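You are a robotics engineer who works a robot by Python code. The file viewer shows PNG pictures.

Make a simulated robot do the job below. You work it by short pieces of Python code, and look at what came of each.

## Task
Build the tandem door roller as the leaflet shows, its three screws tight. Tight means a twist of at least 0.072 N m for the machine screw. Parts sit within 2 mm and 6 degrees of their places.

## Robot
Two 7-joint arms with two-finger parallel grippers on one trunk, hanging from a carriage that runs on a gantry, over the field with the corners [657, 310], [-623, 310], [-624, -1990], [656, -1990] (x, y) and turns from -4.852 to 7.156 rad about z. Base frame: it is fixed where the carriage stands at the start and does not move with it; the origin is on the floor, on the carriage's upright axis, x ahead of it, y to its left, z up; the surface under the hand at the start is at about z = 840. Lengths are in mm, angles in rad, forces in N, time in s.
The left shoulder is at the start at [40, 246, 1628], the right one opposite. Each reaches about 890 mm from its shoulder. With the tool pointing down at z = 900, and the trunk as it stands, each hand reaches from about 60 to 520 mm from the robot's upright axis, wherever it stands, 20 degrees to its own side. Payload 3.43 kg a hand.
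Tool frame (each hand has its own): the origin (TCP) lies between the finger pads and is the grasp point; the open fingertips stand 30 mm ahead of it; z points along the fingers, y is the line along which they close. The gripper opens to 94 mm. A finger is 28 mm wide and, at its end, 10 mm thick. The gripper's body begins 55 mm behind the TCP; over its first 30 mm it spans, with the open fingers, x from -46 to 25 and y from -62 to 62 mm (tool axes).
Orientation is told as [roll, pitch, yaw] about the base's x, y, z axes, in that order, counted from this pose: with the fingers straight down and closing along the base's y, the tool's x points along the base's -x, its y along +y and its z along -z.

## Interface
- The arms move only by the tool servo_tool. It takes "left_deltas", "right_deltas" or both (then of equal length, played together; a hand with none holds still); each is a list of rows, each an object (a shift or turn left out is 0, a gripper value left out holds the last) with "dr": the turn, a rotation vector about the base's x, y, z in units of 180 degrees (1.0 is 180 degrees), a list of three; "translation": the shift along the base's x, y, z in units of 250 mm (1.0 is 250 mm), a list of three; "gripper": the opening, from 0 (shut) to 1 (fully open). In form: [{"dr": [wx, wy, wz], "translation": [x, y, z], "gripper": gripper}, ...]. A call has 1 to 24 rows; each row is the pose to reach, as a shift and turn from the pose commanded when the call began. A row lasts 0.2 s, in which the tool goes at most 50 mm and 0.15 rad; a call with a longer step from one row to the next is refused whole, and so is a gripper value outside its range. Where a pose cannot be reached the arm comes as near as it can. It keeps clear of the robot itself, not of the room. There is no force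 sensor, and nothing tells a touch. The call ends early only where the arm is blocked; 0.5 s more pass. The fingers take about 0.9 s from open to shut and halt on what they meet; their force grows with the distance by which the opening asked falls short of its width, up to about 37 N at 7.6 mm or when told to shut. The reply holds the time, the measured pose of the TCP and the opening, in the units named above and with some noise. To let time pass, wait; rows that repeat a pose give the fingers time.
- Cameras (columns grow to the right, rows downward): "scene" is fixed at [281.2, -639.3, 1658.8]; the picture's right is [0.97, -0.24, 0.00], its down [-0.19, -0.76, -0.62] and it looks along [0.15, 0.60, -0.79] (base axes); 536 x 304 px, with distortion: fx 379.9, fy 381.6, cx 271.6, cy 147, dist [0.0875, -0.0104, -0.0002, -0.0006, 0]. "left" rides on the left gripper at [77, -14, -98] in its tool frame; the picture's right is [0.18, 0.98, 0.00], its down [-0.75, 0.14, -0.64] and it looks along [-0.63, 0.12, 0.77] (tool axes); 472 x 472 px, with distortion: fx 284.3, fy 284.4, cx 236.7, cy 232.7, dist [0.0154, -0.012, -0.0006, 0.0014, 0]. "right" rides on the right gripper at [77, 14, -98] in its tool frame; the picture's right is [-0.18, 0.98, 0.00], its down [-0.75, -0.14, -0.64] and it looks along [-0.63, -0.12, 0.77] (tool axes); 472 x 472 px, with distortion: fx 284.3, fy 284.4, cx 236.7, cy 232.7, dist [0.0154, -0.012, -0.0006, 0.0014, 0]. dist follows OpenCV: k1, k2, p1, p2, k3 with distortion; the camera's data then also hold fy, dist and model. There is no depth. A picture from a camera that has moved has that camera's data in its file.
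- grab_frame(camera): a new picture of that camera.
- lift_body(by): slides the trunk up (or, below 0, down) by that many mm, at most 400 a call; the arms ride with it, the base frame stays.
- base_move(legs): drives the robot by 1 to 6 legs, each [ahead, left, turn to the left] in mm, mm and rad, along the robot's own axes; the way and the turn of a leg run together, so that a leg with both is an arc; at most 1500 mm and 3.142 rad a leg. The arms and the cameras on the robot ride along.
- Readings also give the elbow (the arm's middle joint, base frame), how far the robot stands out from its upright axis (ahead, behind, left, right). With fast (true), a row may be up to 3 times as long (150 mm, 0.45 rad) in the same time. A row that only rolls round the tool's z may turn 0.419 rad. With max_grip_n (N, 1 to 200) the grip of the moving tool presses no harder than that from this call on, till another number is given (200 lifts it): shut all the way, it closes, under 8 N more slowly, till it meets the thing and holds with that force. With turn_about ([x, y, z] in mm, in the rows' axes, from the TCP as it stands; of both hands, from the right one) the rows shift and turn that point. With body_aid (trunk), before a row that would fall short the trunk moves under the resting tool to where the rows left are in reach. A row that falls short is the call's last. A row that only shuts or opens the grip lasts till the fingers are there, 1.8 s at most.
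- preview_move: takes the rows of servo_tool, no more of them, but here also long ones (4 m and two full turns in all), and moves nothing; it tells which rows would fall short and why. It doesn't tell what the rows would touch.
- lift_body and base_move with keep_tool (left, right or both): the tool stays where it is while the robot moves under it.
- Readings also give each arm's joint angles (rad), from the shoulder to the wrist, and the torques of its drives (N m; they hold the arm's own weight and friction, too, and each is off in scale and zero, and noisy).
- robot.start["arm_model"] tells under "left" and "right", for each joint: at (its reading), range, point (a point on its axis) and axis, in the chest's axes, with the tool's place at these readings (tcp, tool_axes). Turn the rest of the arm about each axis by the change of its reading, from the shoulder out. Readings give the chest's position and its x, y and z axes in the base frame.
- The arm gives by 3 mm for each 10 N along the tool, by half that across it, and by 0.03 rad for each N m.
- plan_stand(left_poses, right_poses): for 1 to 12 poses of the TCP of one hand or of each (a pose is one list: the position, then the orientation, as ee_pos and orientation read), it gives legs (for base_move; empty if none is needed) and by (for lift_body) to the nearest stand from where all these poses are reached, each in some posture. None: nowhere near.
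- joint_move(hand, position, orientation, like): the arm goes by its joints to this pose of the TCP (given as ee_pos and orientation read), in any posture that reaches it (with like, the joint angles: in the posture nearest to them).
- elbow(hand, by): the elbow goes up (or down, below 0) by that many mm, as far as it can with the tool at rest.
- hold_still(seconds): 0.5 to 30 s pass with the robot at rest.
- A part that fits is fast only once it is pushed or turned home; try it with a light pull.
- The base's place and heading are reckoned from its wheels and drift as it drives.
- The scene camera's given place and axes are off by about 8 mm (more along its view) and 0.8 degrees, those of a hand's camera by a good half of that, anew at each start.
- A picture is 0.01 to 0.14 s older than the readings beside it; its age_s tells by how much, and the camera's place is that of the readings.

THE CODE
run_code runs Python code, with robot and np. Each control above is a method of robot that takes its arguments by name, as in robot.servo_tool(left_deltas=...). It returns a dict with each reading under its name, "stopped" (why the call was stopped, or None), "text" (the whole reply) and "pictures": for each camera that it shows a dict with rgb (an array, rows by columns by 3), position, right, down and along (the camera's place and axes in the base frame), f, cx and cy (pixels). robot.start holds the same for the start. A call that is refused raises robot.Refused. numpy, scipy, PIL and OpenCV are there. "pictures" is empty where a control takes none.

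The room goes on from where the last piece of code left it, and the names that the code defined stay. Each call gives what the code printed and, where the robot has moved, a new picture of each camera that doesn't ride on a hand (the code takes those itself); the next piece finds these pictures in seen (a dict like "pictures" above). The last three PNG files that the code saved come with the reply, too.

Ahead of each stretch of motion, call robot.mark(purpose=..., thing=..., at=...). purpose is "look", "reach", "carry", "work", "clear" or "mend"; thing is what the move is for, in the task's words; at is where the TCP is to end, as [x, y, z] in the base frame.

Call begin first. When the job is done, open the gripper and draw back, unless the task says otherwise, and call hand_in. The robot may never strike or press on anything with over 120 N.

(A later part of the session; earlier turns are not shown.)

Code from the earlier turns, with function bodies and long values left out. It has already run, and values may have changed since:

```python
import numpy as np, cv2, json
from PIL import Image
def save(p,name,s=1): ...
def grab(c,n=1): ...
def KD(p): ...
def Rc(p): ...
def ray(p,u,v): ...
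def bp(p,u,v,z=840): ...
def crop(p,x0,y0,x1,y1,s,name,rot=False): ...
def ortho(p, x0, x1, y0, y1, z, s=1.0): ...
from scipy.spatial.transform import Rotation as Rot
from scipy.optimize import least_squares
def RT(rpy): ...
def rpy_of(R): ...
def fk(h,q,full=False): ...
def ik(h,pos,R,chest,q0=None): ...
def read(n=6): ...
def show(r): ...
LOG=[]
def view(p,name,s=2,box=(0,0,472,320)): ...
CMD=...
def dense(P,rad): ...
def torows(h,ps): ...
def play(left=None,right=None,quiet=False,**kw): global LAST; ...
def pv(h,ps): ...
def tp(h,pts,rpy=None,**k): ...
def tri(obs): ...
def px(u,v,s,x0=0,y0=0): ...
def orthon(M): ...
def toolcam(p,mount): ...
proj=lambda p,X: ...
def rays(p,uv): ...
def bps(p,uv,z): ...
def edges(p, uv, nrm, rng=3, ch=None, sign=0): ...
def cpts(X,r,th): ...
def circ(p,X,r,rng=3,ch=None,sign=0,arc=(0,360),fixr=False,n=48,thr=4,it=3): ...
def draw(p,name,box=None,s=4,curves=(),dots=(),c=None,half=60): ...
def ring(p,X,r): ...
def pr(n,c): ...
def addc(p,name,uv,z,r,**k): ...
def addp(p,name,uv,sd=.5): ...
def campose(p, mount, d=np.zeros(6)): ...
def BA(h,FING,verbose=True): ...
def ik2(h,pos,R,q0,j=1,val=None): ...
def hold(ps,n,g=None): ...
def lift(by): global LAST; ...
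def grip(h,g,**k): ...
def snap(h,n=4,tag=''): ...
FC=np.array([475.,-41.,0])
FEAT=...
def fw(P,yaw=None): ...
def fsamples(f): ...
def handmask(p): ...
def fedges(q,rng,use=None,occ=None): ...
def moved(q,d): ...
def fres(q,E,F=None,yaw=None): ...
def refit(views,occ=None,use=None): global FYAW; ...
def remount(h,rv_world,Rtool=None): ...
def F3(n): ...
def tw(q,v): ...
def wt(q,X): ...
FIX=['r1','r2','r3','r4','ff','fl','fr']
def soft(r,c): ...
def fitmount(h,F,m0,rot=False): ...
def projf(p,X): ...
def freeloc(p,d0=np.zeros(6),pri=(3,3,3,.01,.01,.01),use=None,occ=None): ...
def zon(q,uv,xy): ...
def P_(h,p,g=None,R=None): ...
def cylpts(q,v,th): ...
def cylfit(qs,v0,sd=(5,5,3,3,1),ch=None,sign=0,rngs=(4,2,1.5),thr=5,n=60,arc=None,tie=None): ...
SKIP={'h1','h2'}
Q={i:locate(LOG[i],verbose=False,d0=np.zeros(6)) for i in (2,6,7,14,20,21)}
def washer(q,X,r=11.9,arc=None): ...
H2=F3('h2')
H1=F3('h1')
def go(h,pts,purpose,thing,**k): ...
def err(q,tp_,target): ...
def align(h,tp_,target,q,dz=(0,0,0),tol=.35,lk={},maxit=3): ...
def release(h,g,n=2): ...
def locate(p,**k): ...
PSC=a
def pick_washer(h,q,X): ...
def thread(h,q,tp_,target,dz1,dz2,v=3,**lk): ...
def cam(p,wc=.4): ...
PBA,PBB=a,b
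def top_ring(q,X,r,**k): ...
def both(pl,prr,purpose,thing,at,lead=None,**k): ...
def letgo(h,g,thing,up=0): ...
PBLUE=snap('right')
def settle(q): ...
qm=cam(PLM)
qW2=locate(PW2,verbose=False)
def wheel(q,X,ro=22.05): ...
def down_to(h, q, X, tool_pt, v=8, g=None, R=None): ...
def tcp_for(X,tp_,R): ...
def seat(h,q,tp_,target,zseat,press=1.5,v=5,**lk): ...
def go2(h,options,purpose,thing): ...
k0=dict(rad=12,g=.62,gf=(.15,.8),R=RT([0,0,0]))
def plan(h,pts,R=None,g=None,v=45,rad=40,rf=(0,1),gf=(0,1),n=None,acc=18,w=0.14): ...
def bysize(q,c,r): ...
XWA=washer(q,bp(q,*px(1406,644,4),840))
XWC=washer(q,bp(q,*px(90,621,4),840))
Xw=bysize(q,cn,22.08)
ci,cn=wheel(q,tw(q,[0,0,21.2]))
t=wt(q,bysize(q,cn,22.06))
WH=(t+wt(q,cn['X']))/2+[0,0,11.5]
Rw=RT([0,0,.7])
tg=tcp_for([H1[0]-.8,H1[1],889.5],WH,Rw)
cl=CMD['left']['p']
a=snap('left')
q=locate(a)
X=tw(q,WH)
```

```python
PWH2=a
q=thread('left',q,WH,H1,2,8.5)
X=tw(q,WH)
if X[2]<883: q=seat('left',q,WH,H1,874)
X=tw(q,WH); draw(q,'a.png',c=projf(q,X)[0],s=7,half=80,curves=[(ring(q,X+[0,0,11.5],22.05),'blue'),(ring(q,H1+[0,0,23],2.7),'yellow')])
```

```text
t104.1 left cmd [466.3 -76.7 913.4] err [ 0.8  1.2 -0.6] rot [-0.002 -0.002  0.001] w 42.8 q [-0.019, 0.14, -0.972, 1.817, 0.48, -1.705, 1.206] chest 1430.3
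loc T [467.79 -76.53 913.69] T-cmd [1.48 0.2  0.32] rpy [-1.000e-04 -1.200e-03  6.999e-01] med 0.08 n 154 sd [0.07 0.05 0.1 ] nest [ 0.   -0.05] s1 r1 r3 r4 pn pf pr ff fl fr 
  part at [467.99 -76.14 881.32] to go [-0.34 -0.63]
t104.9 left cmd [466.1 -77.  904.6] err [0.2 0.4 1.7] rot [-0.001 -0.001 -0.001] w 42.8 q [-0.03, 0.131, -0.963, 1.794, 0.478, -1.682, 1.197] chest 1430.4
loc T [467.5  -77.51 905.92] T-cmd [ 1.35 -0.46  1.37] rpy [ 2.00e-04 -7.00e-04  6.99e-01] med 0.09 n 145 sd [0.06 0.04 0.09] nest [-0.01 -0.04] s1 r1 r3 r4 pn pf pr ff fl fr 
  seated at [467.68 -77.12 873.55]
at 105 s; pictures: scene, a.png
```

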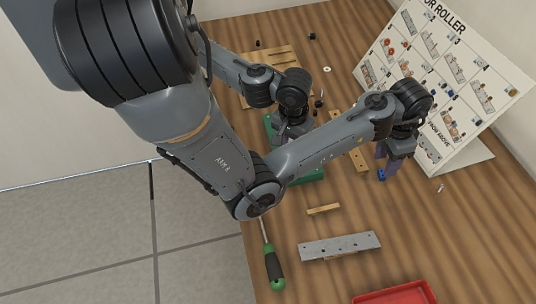

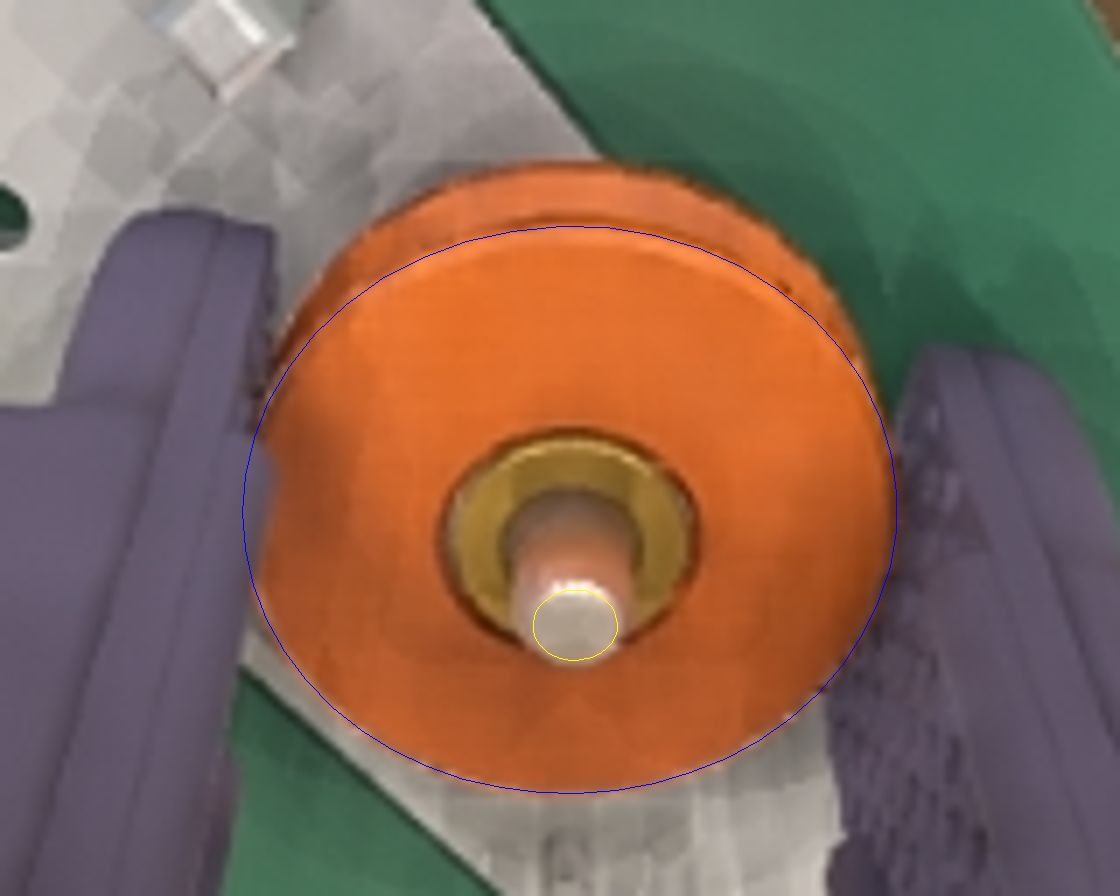

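```python
def fetch(h,X,z,thing,g,R=None,zs=(936,932),gf=(.15,.8)):
    c=CMD[h]['p']; R=RT([0,0,0]) if R is None else R
    return go2(h,[([[c[0],c[1],zz],[X[0],X[1],zz-8],[X[0],X[1],z]],dict(rad=r,g=g,gf=gf,R=R,rf=rf)) for zz in zs for r in (14,) for rf in ((.12,.8),(.08,.35),(.65,.92))],'reach',thing)
letgo('left',.53,'wheel',up=1)
fetch('left',XWC+[2,0,0],876,'washer',.35)
a=snap('left'); q=cam(a); X=washer(q,XWC); print('in tool',wt(q,X).round(2)); PWC=a
draw(q,'b.png',s=3,curves=[(ring(q,X,11.9),'red')])
t=wt(q,X)
if abs(t[1])<3.5 and 30<t[2]<40:
    WT=pick_washer('left',q,X)
```

```text
t108.3 left cmd [705.   61.2 876. ] err [1.3 1.1 2.5] rot [ 0.001 -0.002 -0.001] w 33.6 q [0.291, -0.072, -0.227, 1.225, 0.044, -1.524, 0.197] chest 1430.3
cyl [703.49  59.87 840.17 840.17  11.9 ] sd [0.14 0.04 0.26 0.27 0.  ] med 0.15 [60]
in tool [ 2.4  -1.88 37.08]
t109.5 left cmd [704.6  59.3 866.1] err [-0.6 -0.   4.2] rot [ 0.001 -0.    -0.001] w 33.6 q [0.295, -0.075, -0.23, 1.196, 0.045, -1.501, 0.201] chest 1430.5
t110.7 left cmd [704.6  59.3 866.1] err [1.2 0.4 3.4] rot [ 0.001 -0.    -0.001] w 23.1 q [0.298, -0.075, -0.23, 1.194, 0.045, -1.499, 0.201] chest 1430.3
cyl [703.57  59.25 839.51 839.51  11.9 ] sd [0.08 0.1  0.   0.   0.08] med 0.12 [23]
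in tool [ 1.83  0.04 28.7 ]
at 111 s; pictures: scene, b.png, a.png
```

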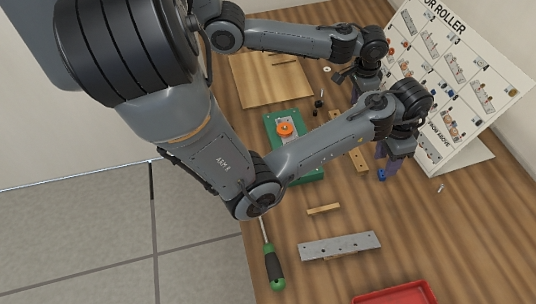

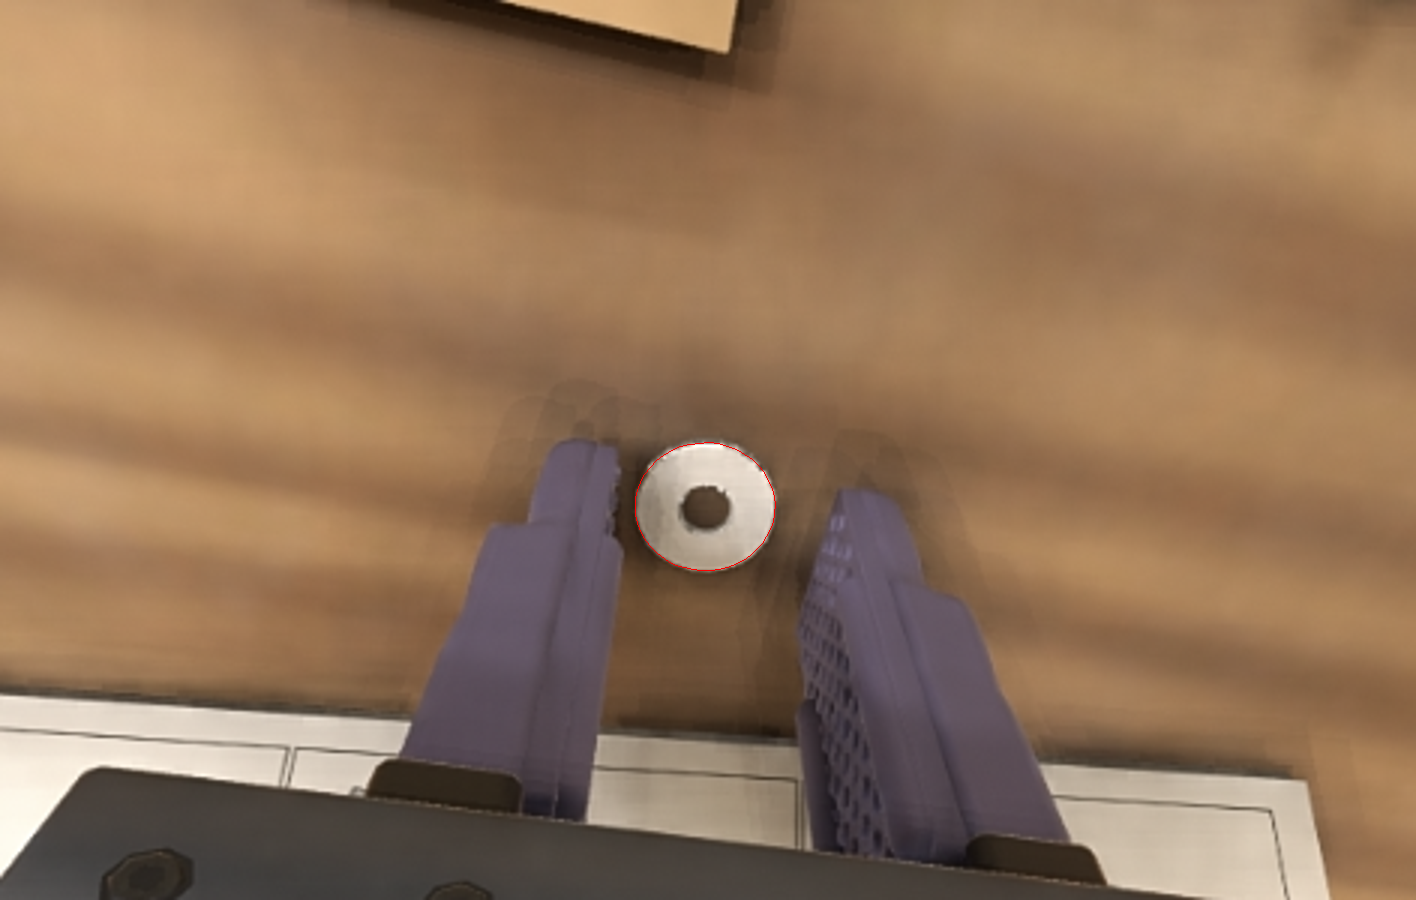

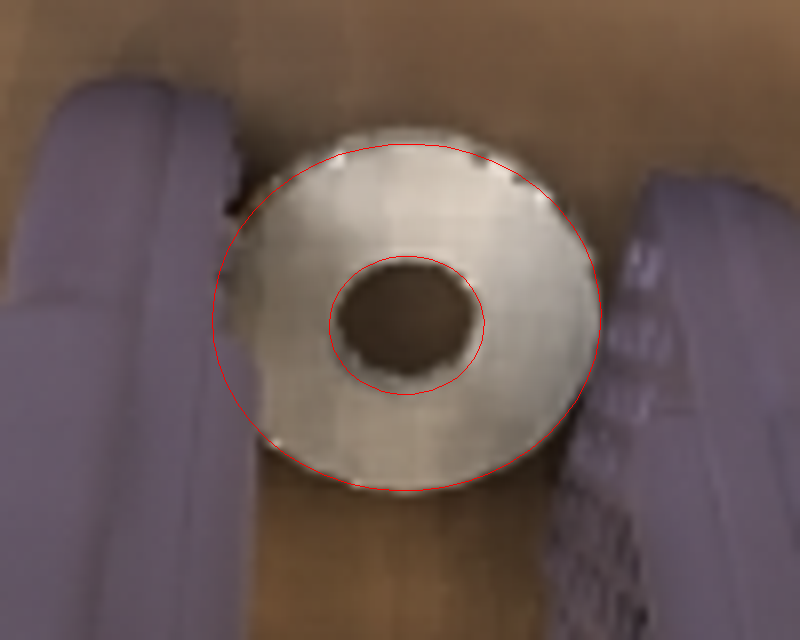

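```python
def bring(h,tg,thing,R=None,zs=(940,936),zup=920,rad=14):
    c=CMD[h]['p']; tg=np.array(tg,float); d=c[:2]-tg[:2]; d=d/np.linalg.norm(d)
    return go2(h,[([[c[0],c[1],max(zup,c[2])],[tg[0]+d[0]*70,tg[1]+d[1]*70,z],[tg[0],tg[1],z],tg],dict(R=R,rf=rf,rad=rad)) for z in zs for rf in ((.12,.8),(.1,.4),(.55,.85))],'carry',thing)
bring('left',[H1[0]+WT[0]-1.1,H1[1],929.5],'washer')
a=snap('left'); q=locate(a); print(err(q,WT,H1)); PW3=a
draw(q,'b.png',s=4,curves=[(ring(q,tw(q,WT),11.9),'red'),(ring(q,H2+[0,0,13.5],22.05),'yellow'),(ring(q,H1+[0,0,13.5],22.05),'yellow'),(ring(q,H1+[0,0,23],2.7),'yellow')])
if np.linalg.norm(err(q,WT,H1)[0])<2.5:
    q=thread('left',q,WT,H1,1.5,8)
    draw(q,'a.png',c=projf(q,tw(q,WT))[0],s=8,half=50,curves=[(ring(q,tw(q,WT),11.9),'red'),(ring(q,H1+[0,0,23],2.7),'yellow')])
```

```text
t113.1 left cmd [468.4 -76.8 929.5] err [-0.3 -0.9 -1.1] rot [ 0.001  0.001 -0.   ] w 23.0 q [-0.059, 0.119, -0.878, 1.866, 0.188, -1.738, 0.702] chest 1430.3
loc T [468.45 -77.46 928.5 ] T-cmd [ 0.07 -0.69 -1.  ] rpy [ 0.0009 -0.0001 -0.0005] med 0.07 n 248 sd [0.06 0.06 0.08] nest [ 0.01 -0.02] s0 s1 s2 r2 r3 r4 pn pf pl pr ff fl fr 
(array([1.02919143, 0.6212382 ]), array([466.62041968, -77.3903775 , 899.80252487]))
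t114.4 left cmd [469.4 -76.1 921.5] err [-0.8 -0.2  0.2] rot [ 0.001 -0.001 -0.001] w 23.0 q [-0.065, 0.117, -0.871, 1.847, 0.188, -1.717, 0.695] chest 1430.3
loc T [469.33 -76.57 921.31] T-cmd [-0.08 -0.42 -0.19] rpy [ 0.0009 -0.0014 -0.0013] med 0.08 n 249 sd [0.05 0.05 0.07] nest [-0.01 -0.08] s0 s1 s2 r2 r3 r4 pn pf pl pr ff fl fr 
  part at [467.54 -76.49 892.6 ] to go [ 0.11 -0.27]
at 114 s; pictures: scene, b.png, a.png
```

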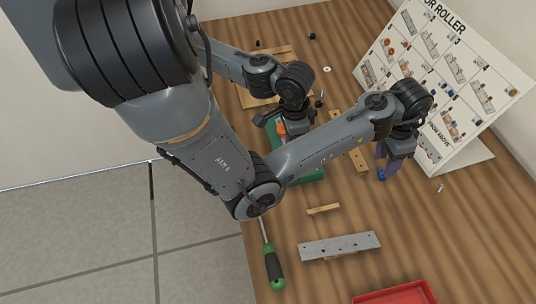

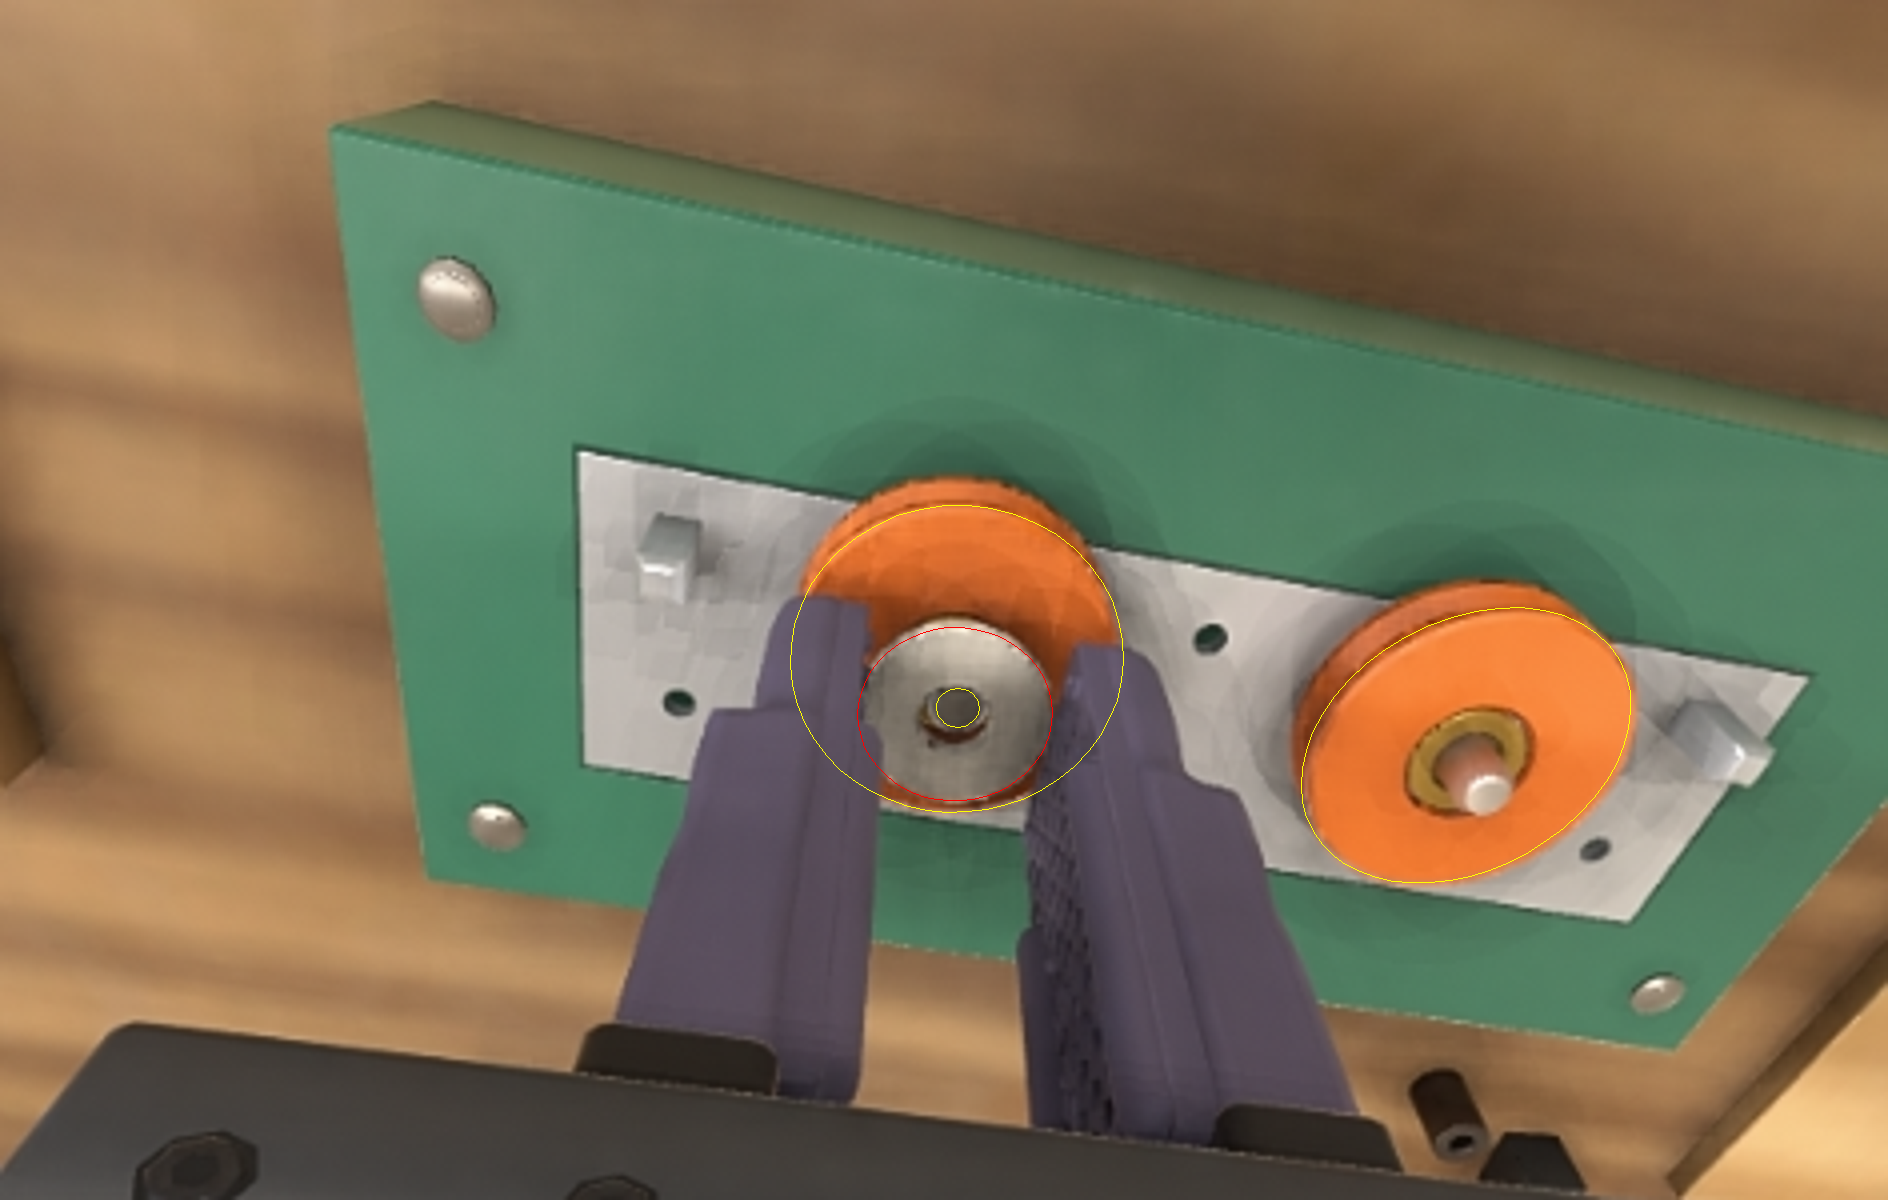

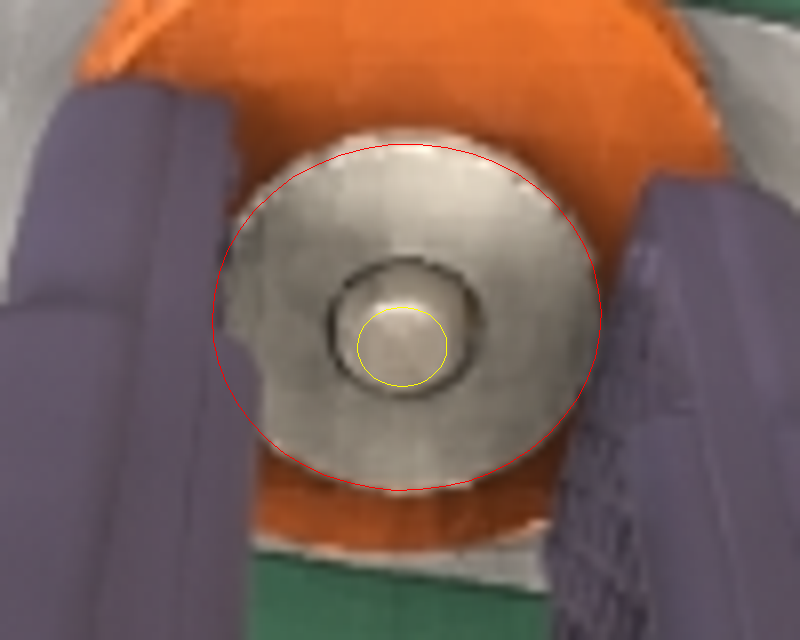

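```python
play(plan('left',[CMD['left']['p']+[0,-.1,-4]],v=4),quiet=True)
letgo('left',.33,'washer')
fetch('left',XWA+[2,0,0],876,'washer',.35,zs=(938,934))
a=snap('left'); q=cam(a); X=washer(q,XWA); print('in tool',wt(q,X).round(2)); PWA=a
draw(q,'b.png',s=3,curves=[(ring(q,X,11.9),'red')])
t=wt(q,X)
if abs(t[1])<3.5 and 30<t[2]<40:
    WT=pick_washer('left',q,X)
```

```text
t119.1 left cmd [675.5 238.8 876. ] err [-0.6 -0.3  1.5] rot [ 0.002  0.001 -0.001] w 32.0 q [0.171, 0.024, 0.133, 1.388, 0.033, -1.562, -0.166] chest 1430.3
cyl [673.29 238.48 840.81 840.81  11.9 ] sd [0.13 0.04 0.25 0.25 0.  ] med 0.11 [60]
in tool [ 1.82 -0.39 35.56]
t120.2 left cmd [675.7 238.4 867.6] err [-0.8  0.7  2.4] rot [ 0.001  0.001 -0.001] w 32.0 q [0.176, 0.024, 0.134, 1.361, 0.033, -1.543, -0.166] chest 1430.4
t121.1 left cmd [675.7 238.4 867.6] err [ 1.2 -0.6  3.8] rot [ 0.001  0.002 -0.001] w 22.3 q [0.178, 0.023, 0.136, 1.36, 0.031, -1.541, -0.168] chest 1430.3
cyl [673.24 238.13 840.27 840.27  11.97] sd [0.05 0.07 0.   0.   0.05] med 0.06 [21]
in tool [ 3.14 -0.04 28.7 ]
at 121 s; pictures: scene, b.png, a.png
```

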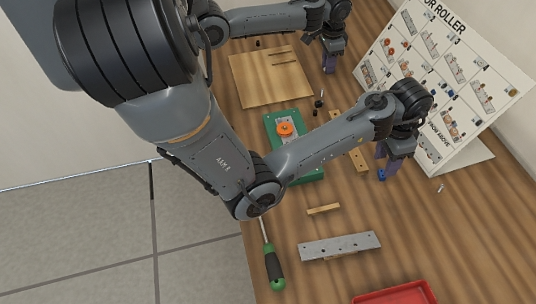

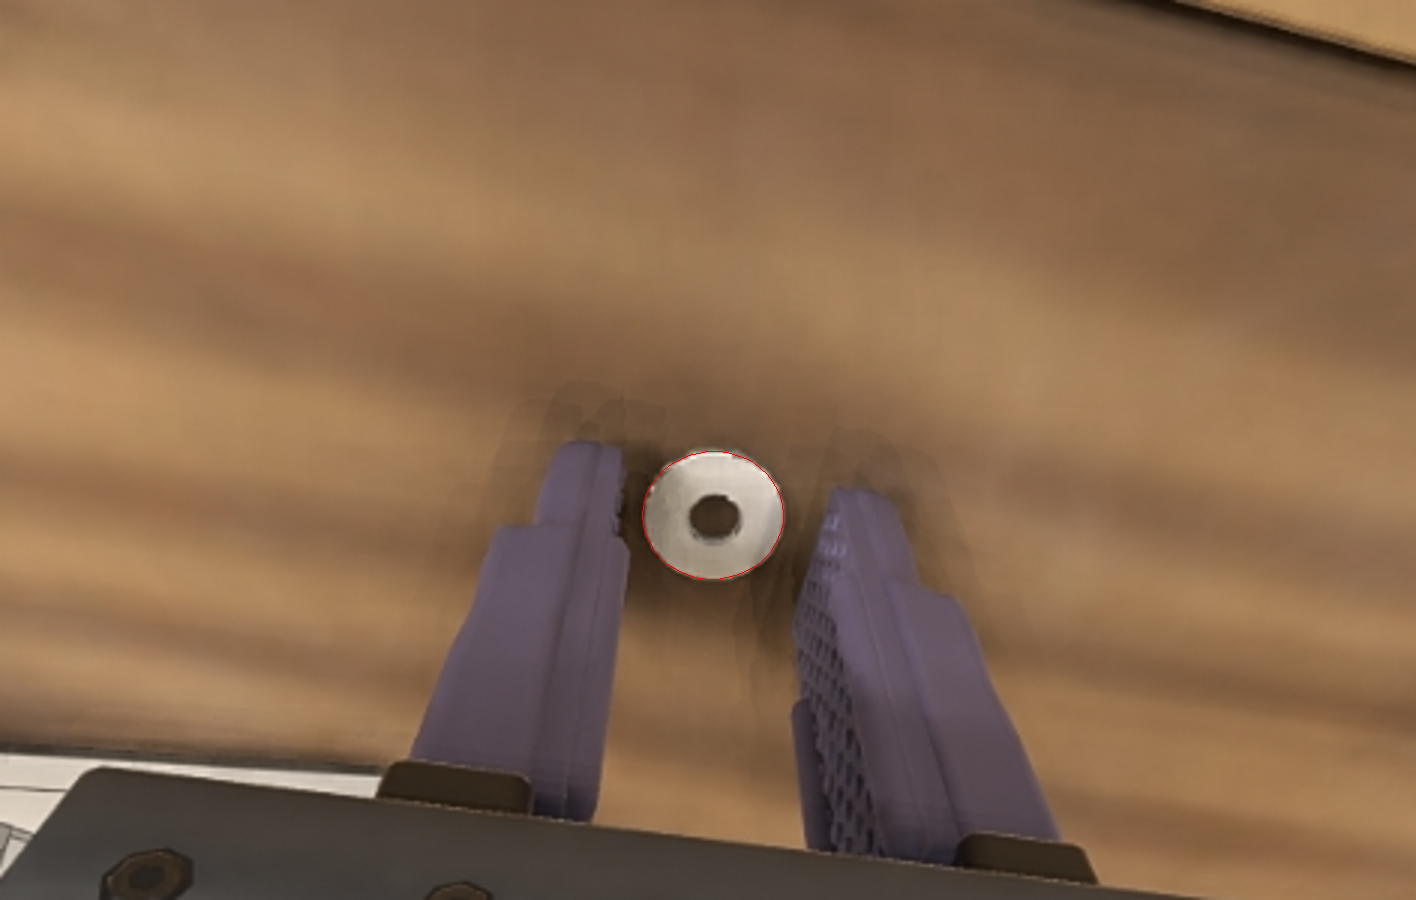

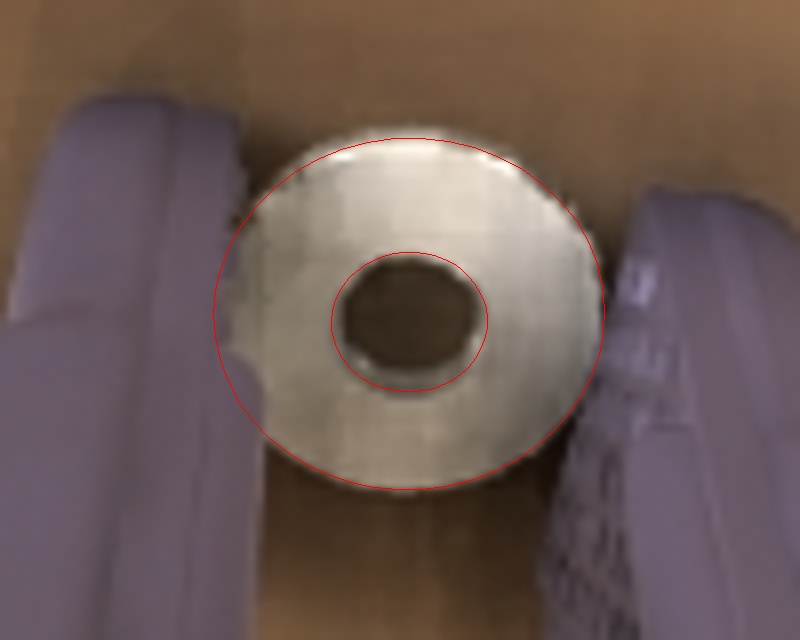

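```python
bring('left',[H2[0]+WT[0]-.6,H2[1],929.5],'washer',zs=(938,935))
a=snap('left'); q=locate(a); print(err(q,WT,H2)); PW4=a
draw(q,'b.png',s=4,curves=[(ring(q,tw(q,WT),11.9),'red'),(ring(q,H1+[0,0,16],11.9),'blue'),(ring(q,H2+[0,0,23],2.7),'yellow')])
if np.linalg.norm(err(q,WT,H2)[0])<2.5:
    q=thread('left',q,WT,H2,1.5,8)
    draw(q,'a.png',c=projf(q,tw(q,WT))[0],s=8,half=50,curves=[(ring(q,tw(q,WT),11.9),'red'),(ring(q,H2+[0,0,23],2.7),'yellow')])
```

```text
t123.8 left cmd [470.2  -4.7 929.5] err [-0.3 -1.3 -0.1] rot [ 0.001  0.002 -0.001] w 23.0 q [-0.19, 0.19, -0.686, 1.991, 0.157, -1.728, 0.553] chest 1430.3
loc T [471.19  -6.05 929.42] T-cmd [ 1.03 -1.39 -0.08] rpy [ 0.0021  0.0007 -0.0046] med 0.09 n 193 sd [0.07 0.08 0.07] nest [-0.16 -0.28] s0 s1 r1 r2 r4 pn pf pl pr ff fl 
(array([-0.40829091,  1.35584461]), array([468.02461075,  -6.01582258, 900.71618573]))
t124.8 left cmd [469.8  -3.3 921.5] err [ 0.4 -0.6  1.5] rot [-0.001  0.002 -0.001] w 23.0 q [-0.201, 0.188, -0.675, 1.977, 0.157, -1.705, 0.543] chest 1430.3
loc T [470.41  -4.21 922.52] T-cmd [ 0.66 -0.9   1.02] rpy [-0.0002  0.0014 -0.0042] med 0.11 n 167 sd [0.06 0.07 0.08] nest [-0.17 -0.26] s0 s1 r1 pn pf pl ff fl 
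  part at [467.23  -4.24 893.82] to go [ 0.39 -0.42]
at 125 s; pictures: scene, b.png, a.png
```

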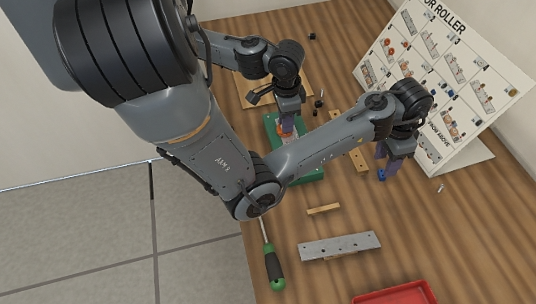

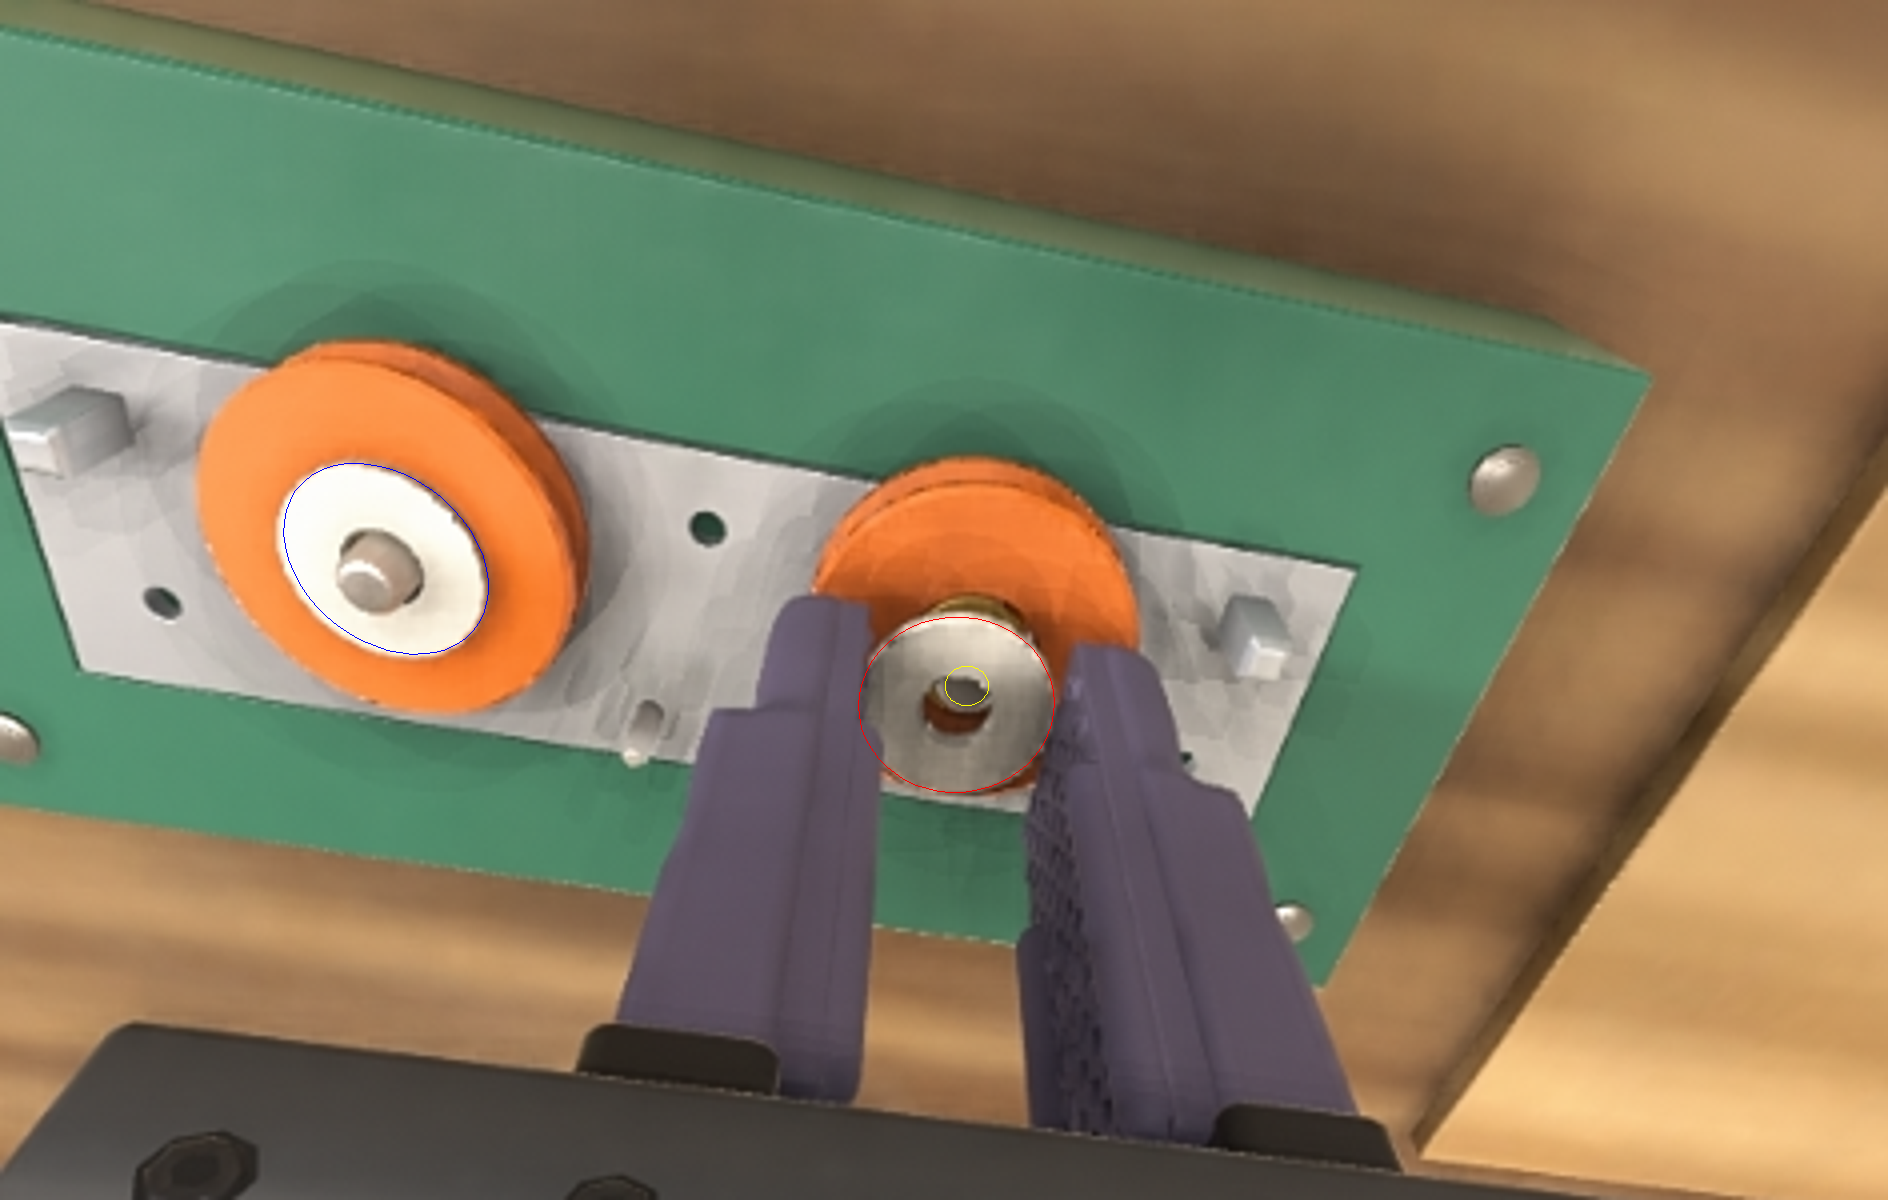

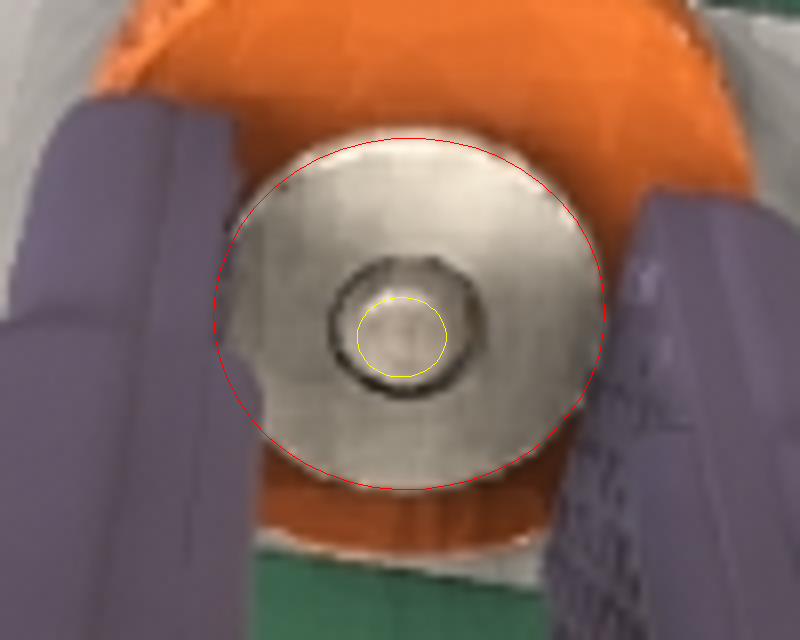

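```python
play(plan('left',[CMD['left']['p']+[.2,-.2,-5.2]],v=4),quiet=True)
letgo('left',.33,'washer')
NEST=np.zeros(3)
def _locate(p,use=None,occ=None,verbose=True,d0=None,skip=(),keep=True):
    global NEST
    q0=cam(p); q0['mask']=handmask(p); d=np.zeros(9); d[6:]=NEST; m0=d.copy()
    if d0 is not None: d[:6]=d0
    elif 'cmd' in p: d[:3]=(p['tcp']-p['cmd'])*.3
    use=[n for n in (use or FEAT) if n not in skip and n not in SKIP]
    def res(d,E):
        q=moved(q0,d[:6]); o=[]
        for n,i,e,nr in E:
            P=fw(fsamples(FEAT[n])[0][i])
            if n in FIX: P=P+np.c_[d[6]-d[8]*(P[:,1]-FC[1]),d[7]+d[8]*(P[:,0]-FC[0]),0*P[:,0]]
            o.append(np.sum((projf(q,P)-e)*nr,1)*(.5 if n[0]=='r' else 1))
        return np.concatenate(o)
    PR=np.r_[1.5,1.5,2,.002,.002,.005,.2,.2,.002]
    for rng in (5,3,2):
        E=fedges(moved(q0,d[:6]),rng,use,occ or OCC)
        so=least_squares(lambda d:np.r_[soft(res(d,E)/.25,max(1,rng-1)),(d-m0)/PR],d,x_scale=PR); d=so.x
    q=moved(q0,d[:6]); q['E']=E; q['d']=d; sd=np.sqrt(np.diag(np.linalg.inv(so.jac.T@so.jac)))
    if keep and p is LOG[-1]: NEST=d[6:].copy()
    if verbose: print('loc T',q['T'].round(2),'T-cmd',(q['T']-p.get('cmd',q0['T'])).round(2),'rpy',rpy_of(q['RT']).round(4),'med',round(np.median(np.abs(res(d,E))),2),'n',len(so.fun)-9,'sd',sd[:3].round(2),'nest',d[6:].round(3),''.join(n+' ' for n,*_ in E))
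    return q
CYLS=[(H1[0],H1[1],23.5,872,886),(H2[0],H2[1],23.5,872,886)]; BOXES=[]
def OCC(q,P):
    o=q['position']; out=np.zeros(len(P),bool)
    for z in np.arange(872.5,906,2):
        X=P+(o-P)*((z-P[:,2])/(o[2]-P[:,2]))[:,None]
        for x,y,r,z0,z1 in CYLS:
            if z0<=z<=z1+1: out|=np.hypot(X[:,0]-x,X[:,1]-y)<r
        for x0,x1,y0,y1,z0,z1 in BOXES:
            if z0<=z<=z1+1: out|=(X[:,0]>x0)&(X[:,0]<x1)&(X[:,1]>y0)&(X[:,1]<y1)
    return out
q=locate(LOG[-1]); q=locate(LOG[-1])
ids=[p['id'] for p in LOG if p['cam']=='left' and abs(p['rpy'][2]+.7)<.05]; print(ids)
QY=_locate(LOG[ids[0]],keep=False)
ims=[]
for q_,X in ((Q[6],[599,98,848]),(Q[20],[599,98,848]),(qm,[599,98,848]),(QY,[599,98,848]),(cam(PBA),[677,403,848]),(qm,[677,403,848])):
    uv=projf(q_,np.array(X,float))[0]; x0,y0=int(uv[0])-25,int(uv[1])-25; print(q_['id'],x0,y0)
    ims.append(np.array(Image.fromarray(np.clip(q_['rgbf'][y0:y0+50,x0:x0+50]*1.6,0,255).astype(np.uint8)).resize((600,600),Image.BICUBIC)))
Image.fromarray(np.vstack([np.hstack(ims[:3]),np.hstack(ims[3:])])).save('a.png')
```

```text
loc T [470.47  -4.19 922.39] T-cmd [ 0.72 -0.89  0.89] rpy [-0.0009  0.0012 -0.0049] med 0.06 n 153 sd [0.07 0.07 0.08] nest [-0.205 -0.418 -0.002] s0 s1 r1 r2 pn pf pl ff fl 
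loc T [470.51  -4.19 922.34] T-cmd [ 0.75 -0.88  0.84] rpy [-0.0012  0.0014 -0.0051] med 0.07 n 153 sd [0.06 0.07 0.08] nest [-0.228 -0.485 -0.002] s0 s1 r1 r2 pn pf pl ff fl 
[60, 61, 62]
loc T [468.57  -4.87 922.33] T-cmd [1.13 0.1  0.53] rpy [-0.0023 -0.0029 -0.7001] med 0.07 n 175 sd [0.06 0.07 0.09] nest [-0.002 -0.06   0.001] s1 s2 r1 r2 r3 pn pf pl pr ff fl fr 
6 282 217
20 231 247
51 44 134
60 415 199
44 322 194
51 378 257
at 127 s; pictures: scene, a.png
```

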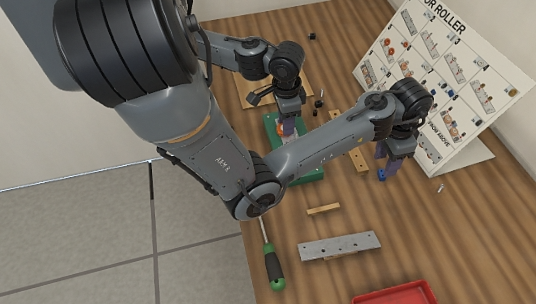

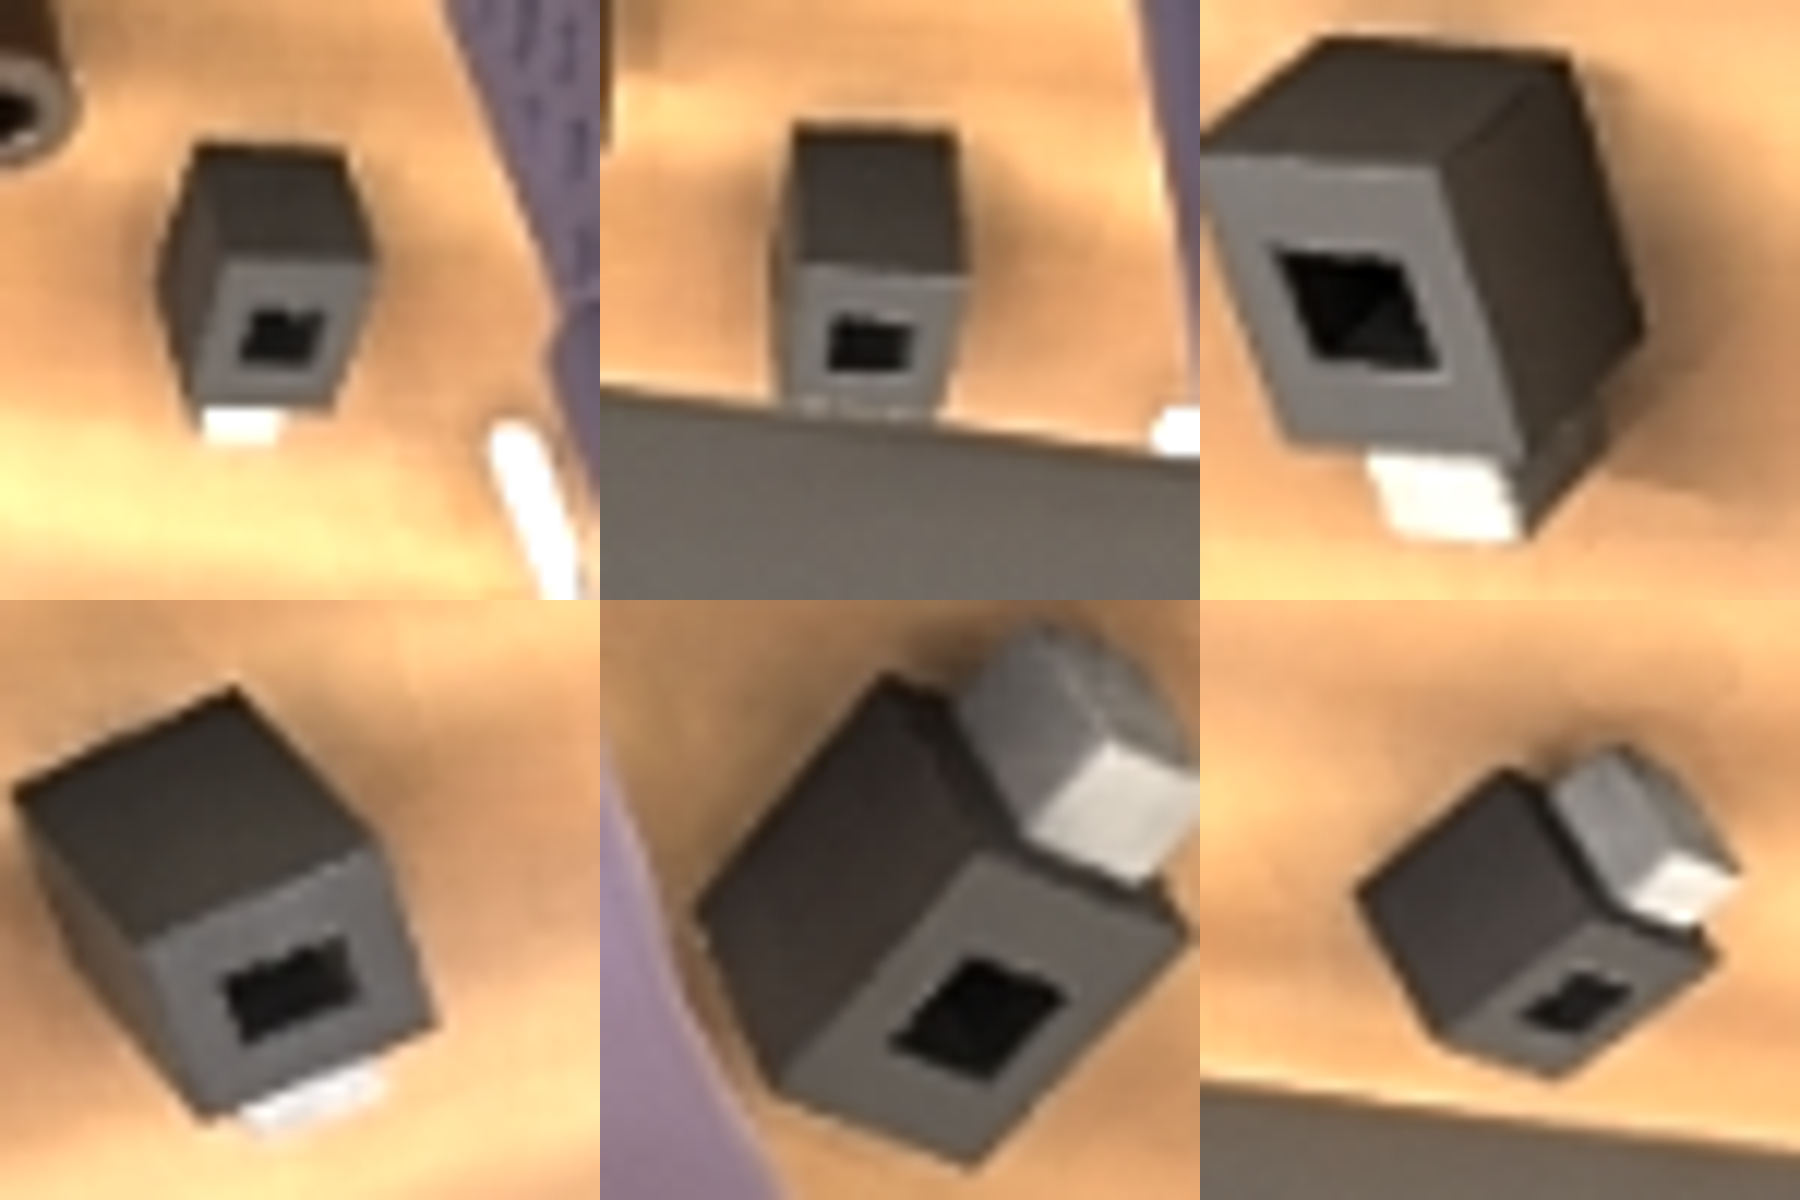

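```python
def pp(u,v,x0,y0,ox,oy): return px(u-ox,v-oy,12,x0,y0)
def Rz(a): return Rot.from_euler('z',a).as_matrix()
# local: +x toward the brush; corners (sx,sy,top) ; hole corners flagged 'h'
OB=[(qm,0,[(-1,1,1,1441,169),(1,1,1,1522,459),(1,-1,1,1290,443),(-1,-1,0,1325,36),(-1,1,0,1570,52),(1,1,0,1648,335),(-1,-1,'h',1272,248),(-1,1,'h',1400,258),(1,1,'h',1443,371),(1,-1,'h',1315,362)],(44,134,1200,0)),
    (QY,0,[(-1,-1,1,145,947),(-1,1,1,378,845),(1,1,1,440,1023),(1,-1,1,208,1122),(-1,-1,0,10,797),(-1,1,0,236,685),(-1,-1,'h',220,988),(-1,1,'h',342,935),(1,1,'h',362,995),(1,-1,'h',238,1046)],(415,199,0,600)),
    (Q[6],0,[(-1,-1,1,227,262),(-1,1,1,375,260),(1,1,1,333,412),(-1,-1,0,198,143),(-1,1,0,344,147)],(282,217,0,0)),
    (cam(PBA),1,[(1,1,1,977,853),(1,-1,1,1190,935),(-1,-1,1,976,1169),(-1,1,1,778,1090),(1,1,0,885,675),(-1,1,0,695,910),(1,1,'h',965,955),(1,-1,'h',1069,1000),(-1,-1,'h',990,1082),(-1,1,'h',889,1042)],(322,194,600,600)),
    (qm,1,[(1,1,1,1611,912),(1,-1,1,1721,961),(-1,-1,1,1554,1082),(-1,1,1,1445,1037),(1,1,0,1507,766),(-1,1,0,1354,890)],(378,257,1200,600))]
def f(x):
    r=[]
    for i,(q_,k,cs,o) in enumerate(OB):
        c=x[6+3*k:9+3*k]; sh=x[12+2*i:14+2*i]
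        for sx,sy,t,u,v in cs:
            loc=np.array([sx*x[3]/2+x[4],sy*x[3]/2,x[2]]) if t=='h' else np.array([sx*x[0]/2,sy*x[1]/2,x[2]*t])
            r+=list((projf(q_,Rz(c[2])@loc+[c[0]+sh[0],c[1]+sh[1],x[5]])[0]-pp(u,v,*o))/.3)
        r+=list(sh/.5)
    return np.r_[r,(x[5]-838.5)/.5]
so=least_squares(f,np.r_[20,14,16,7.5,0,838.5,599,98,0.1,677,403,2.8,np.zeros(10)],loss='soft_l1'); x=so.x
print('L,W,H,hole,holeoff,z0',x[:6].round(2),'B',x[6:9].round(3),'A',x[9:12].round(3),np.abs(so.fun).mean()*.3)
BRB,BRA=x[6:9].copy(),x[9:12].copy()
print('brush tip',[ (Rz(-BRB[2])@(bp(qm,*pp(u,v,44,134,1200,0),x[5]+x[2]-2)-[*BRB[:2],0])).round(1) for u,v in ((1400,537),(1528,543),(1368,455))])
qb=cam(PBLUE)
def fb(x):
    r=[]
    for sx,sy,t,u,v in [(-1,-1,1,676,458),(-1,1,1,804,458),(1,1,1,800,520),(1,-1,1,680,520),(-1,-1,0,680,428),(-1,1,0,799,428)]:
        r+=list(projf(qb,Rz(x[5])@np.array([sx*x[0]/2,sy*x[1]/2,t*x[2]])+[x[3],x[4],838.5])[0]-px(u,v,3))
    return r
so=least_squares(fb,[12,26,16,675,-185,0]); print('blue',so.x.round(2),np.abs(so.fun).max()); BLU=so.x
print([ (Rz(-BLU[5])@(bp(qb,*px(u,v,3),838.5+BLU[2])-[*BLU[3:5],0])).round(2) for u,v in ((706,488),(773,488))])
qs=cam(PSC); c=circ(qs,bp(qs,*px(1453,110,4),856),6,ch=[0,0,1],sign=-1); pr('spacerC',c); c2=circ(qs,c['X'],3); pr(' in',c2)
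vS,_=cylfit([Q[6],Q[20],QY,qW2],[578,62,856,838.5,6],ch=[1,0,0],sign=1)
```

```text
L,W,H,hole,holeoff,z0 [ 1.7400e+01  1.3380e+01  1.6370e+01  6.7000e+00 -4.0000e-02  8.3873e+02] B [5.96515e+02 9.35080e+01 1.12000e-01] A [678.42  405.913   2.913] 0.23607136699890896
brush tip [array([ 15.5,  -3.5, 853.1]), array([ 15.3,   4. , 853.1]), array([ 10.1,  -3.6, 853.1])]
blue [ 1.4060e+01  2.6080e+01  1.5530e+01  6.6996e+02 -1.8614e+02 -1.7000e-01] 0.3118038873413127
[array([-4.3000e-01, -7.1400e+00,  8.5403e+02]), array([-3.9000e-01,  6.9500e+00,  8.5403e+02])]
spacerC [329.62  62.63 856.  ] r 6.32 med 0.09 n 29
 in [329.9   62.28 856.  ] r 3.03 med 0.09 n 43
cyl [576.28  61.58 855.59 838.69   6.34] sd [0.09 0.05 0.12 0.12 0.04] med 0.14 [60, 60, 60, 59]
at 127 s; pictures: none, as the robot has not moved
```

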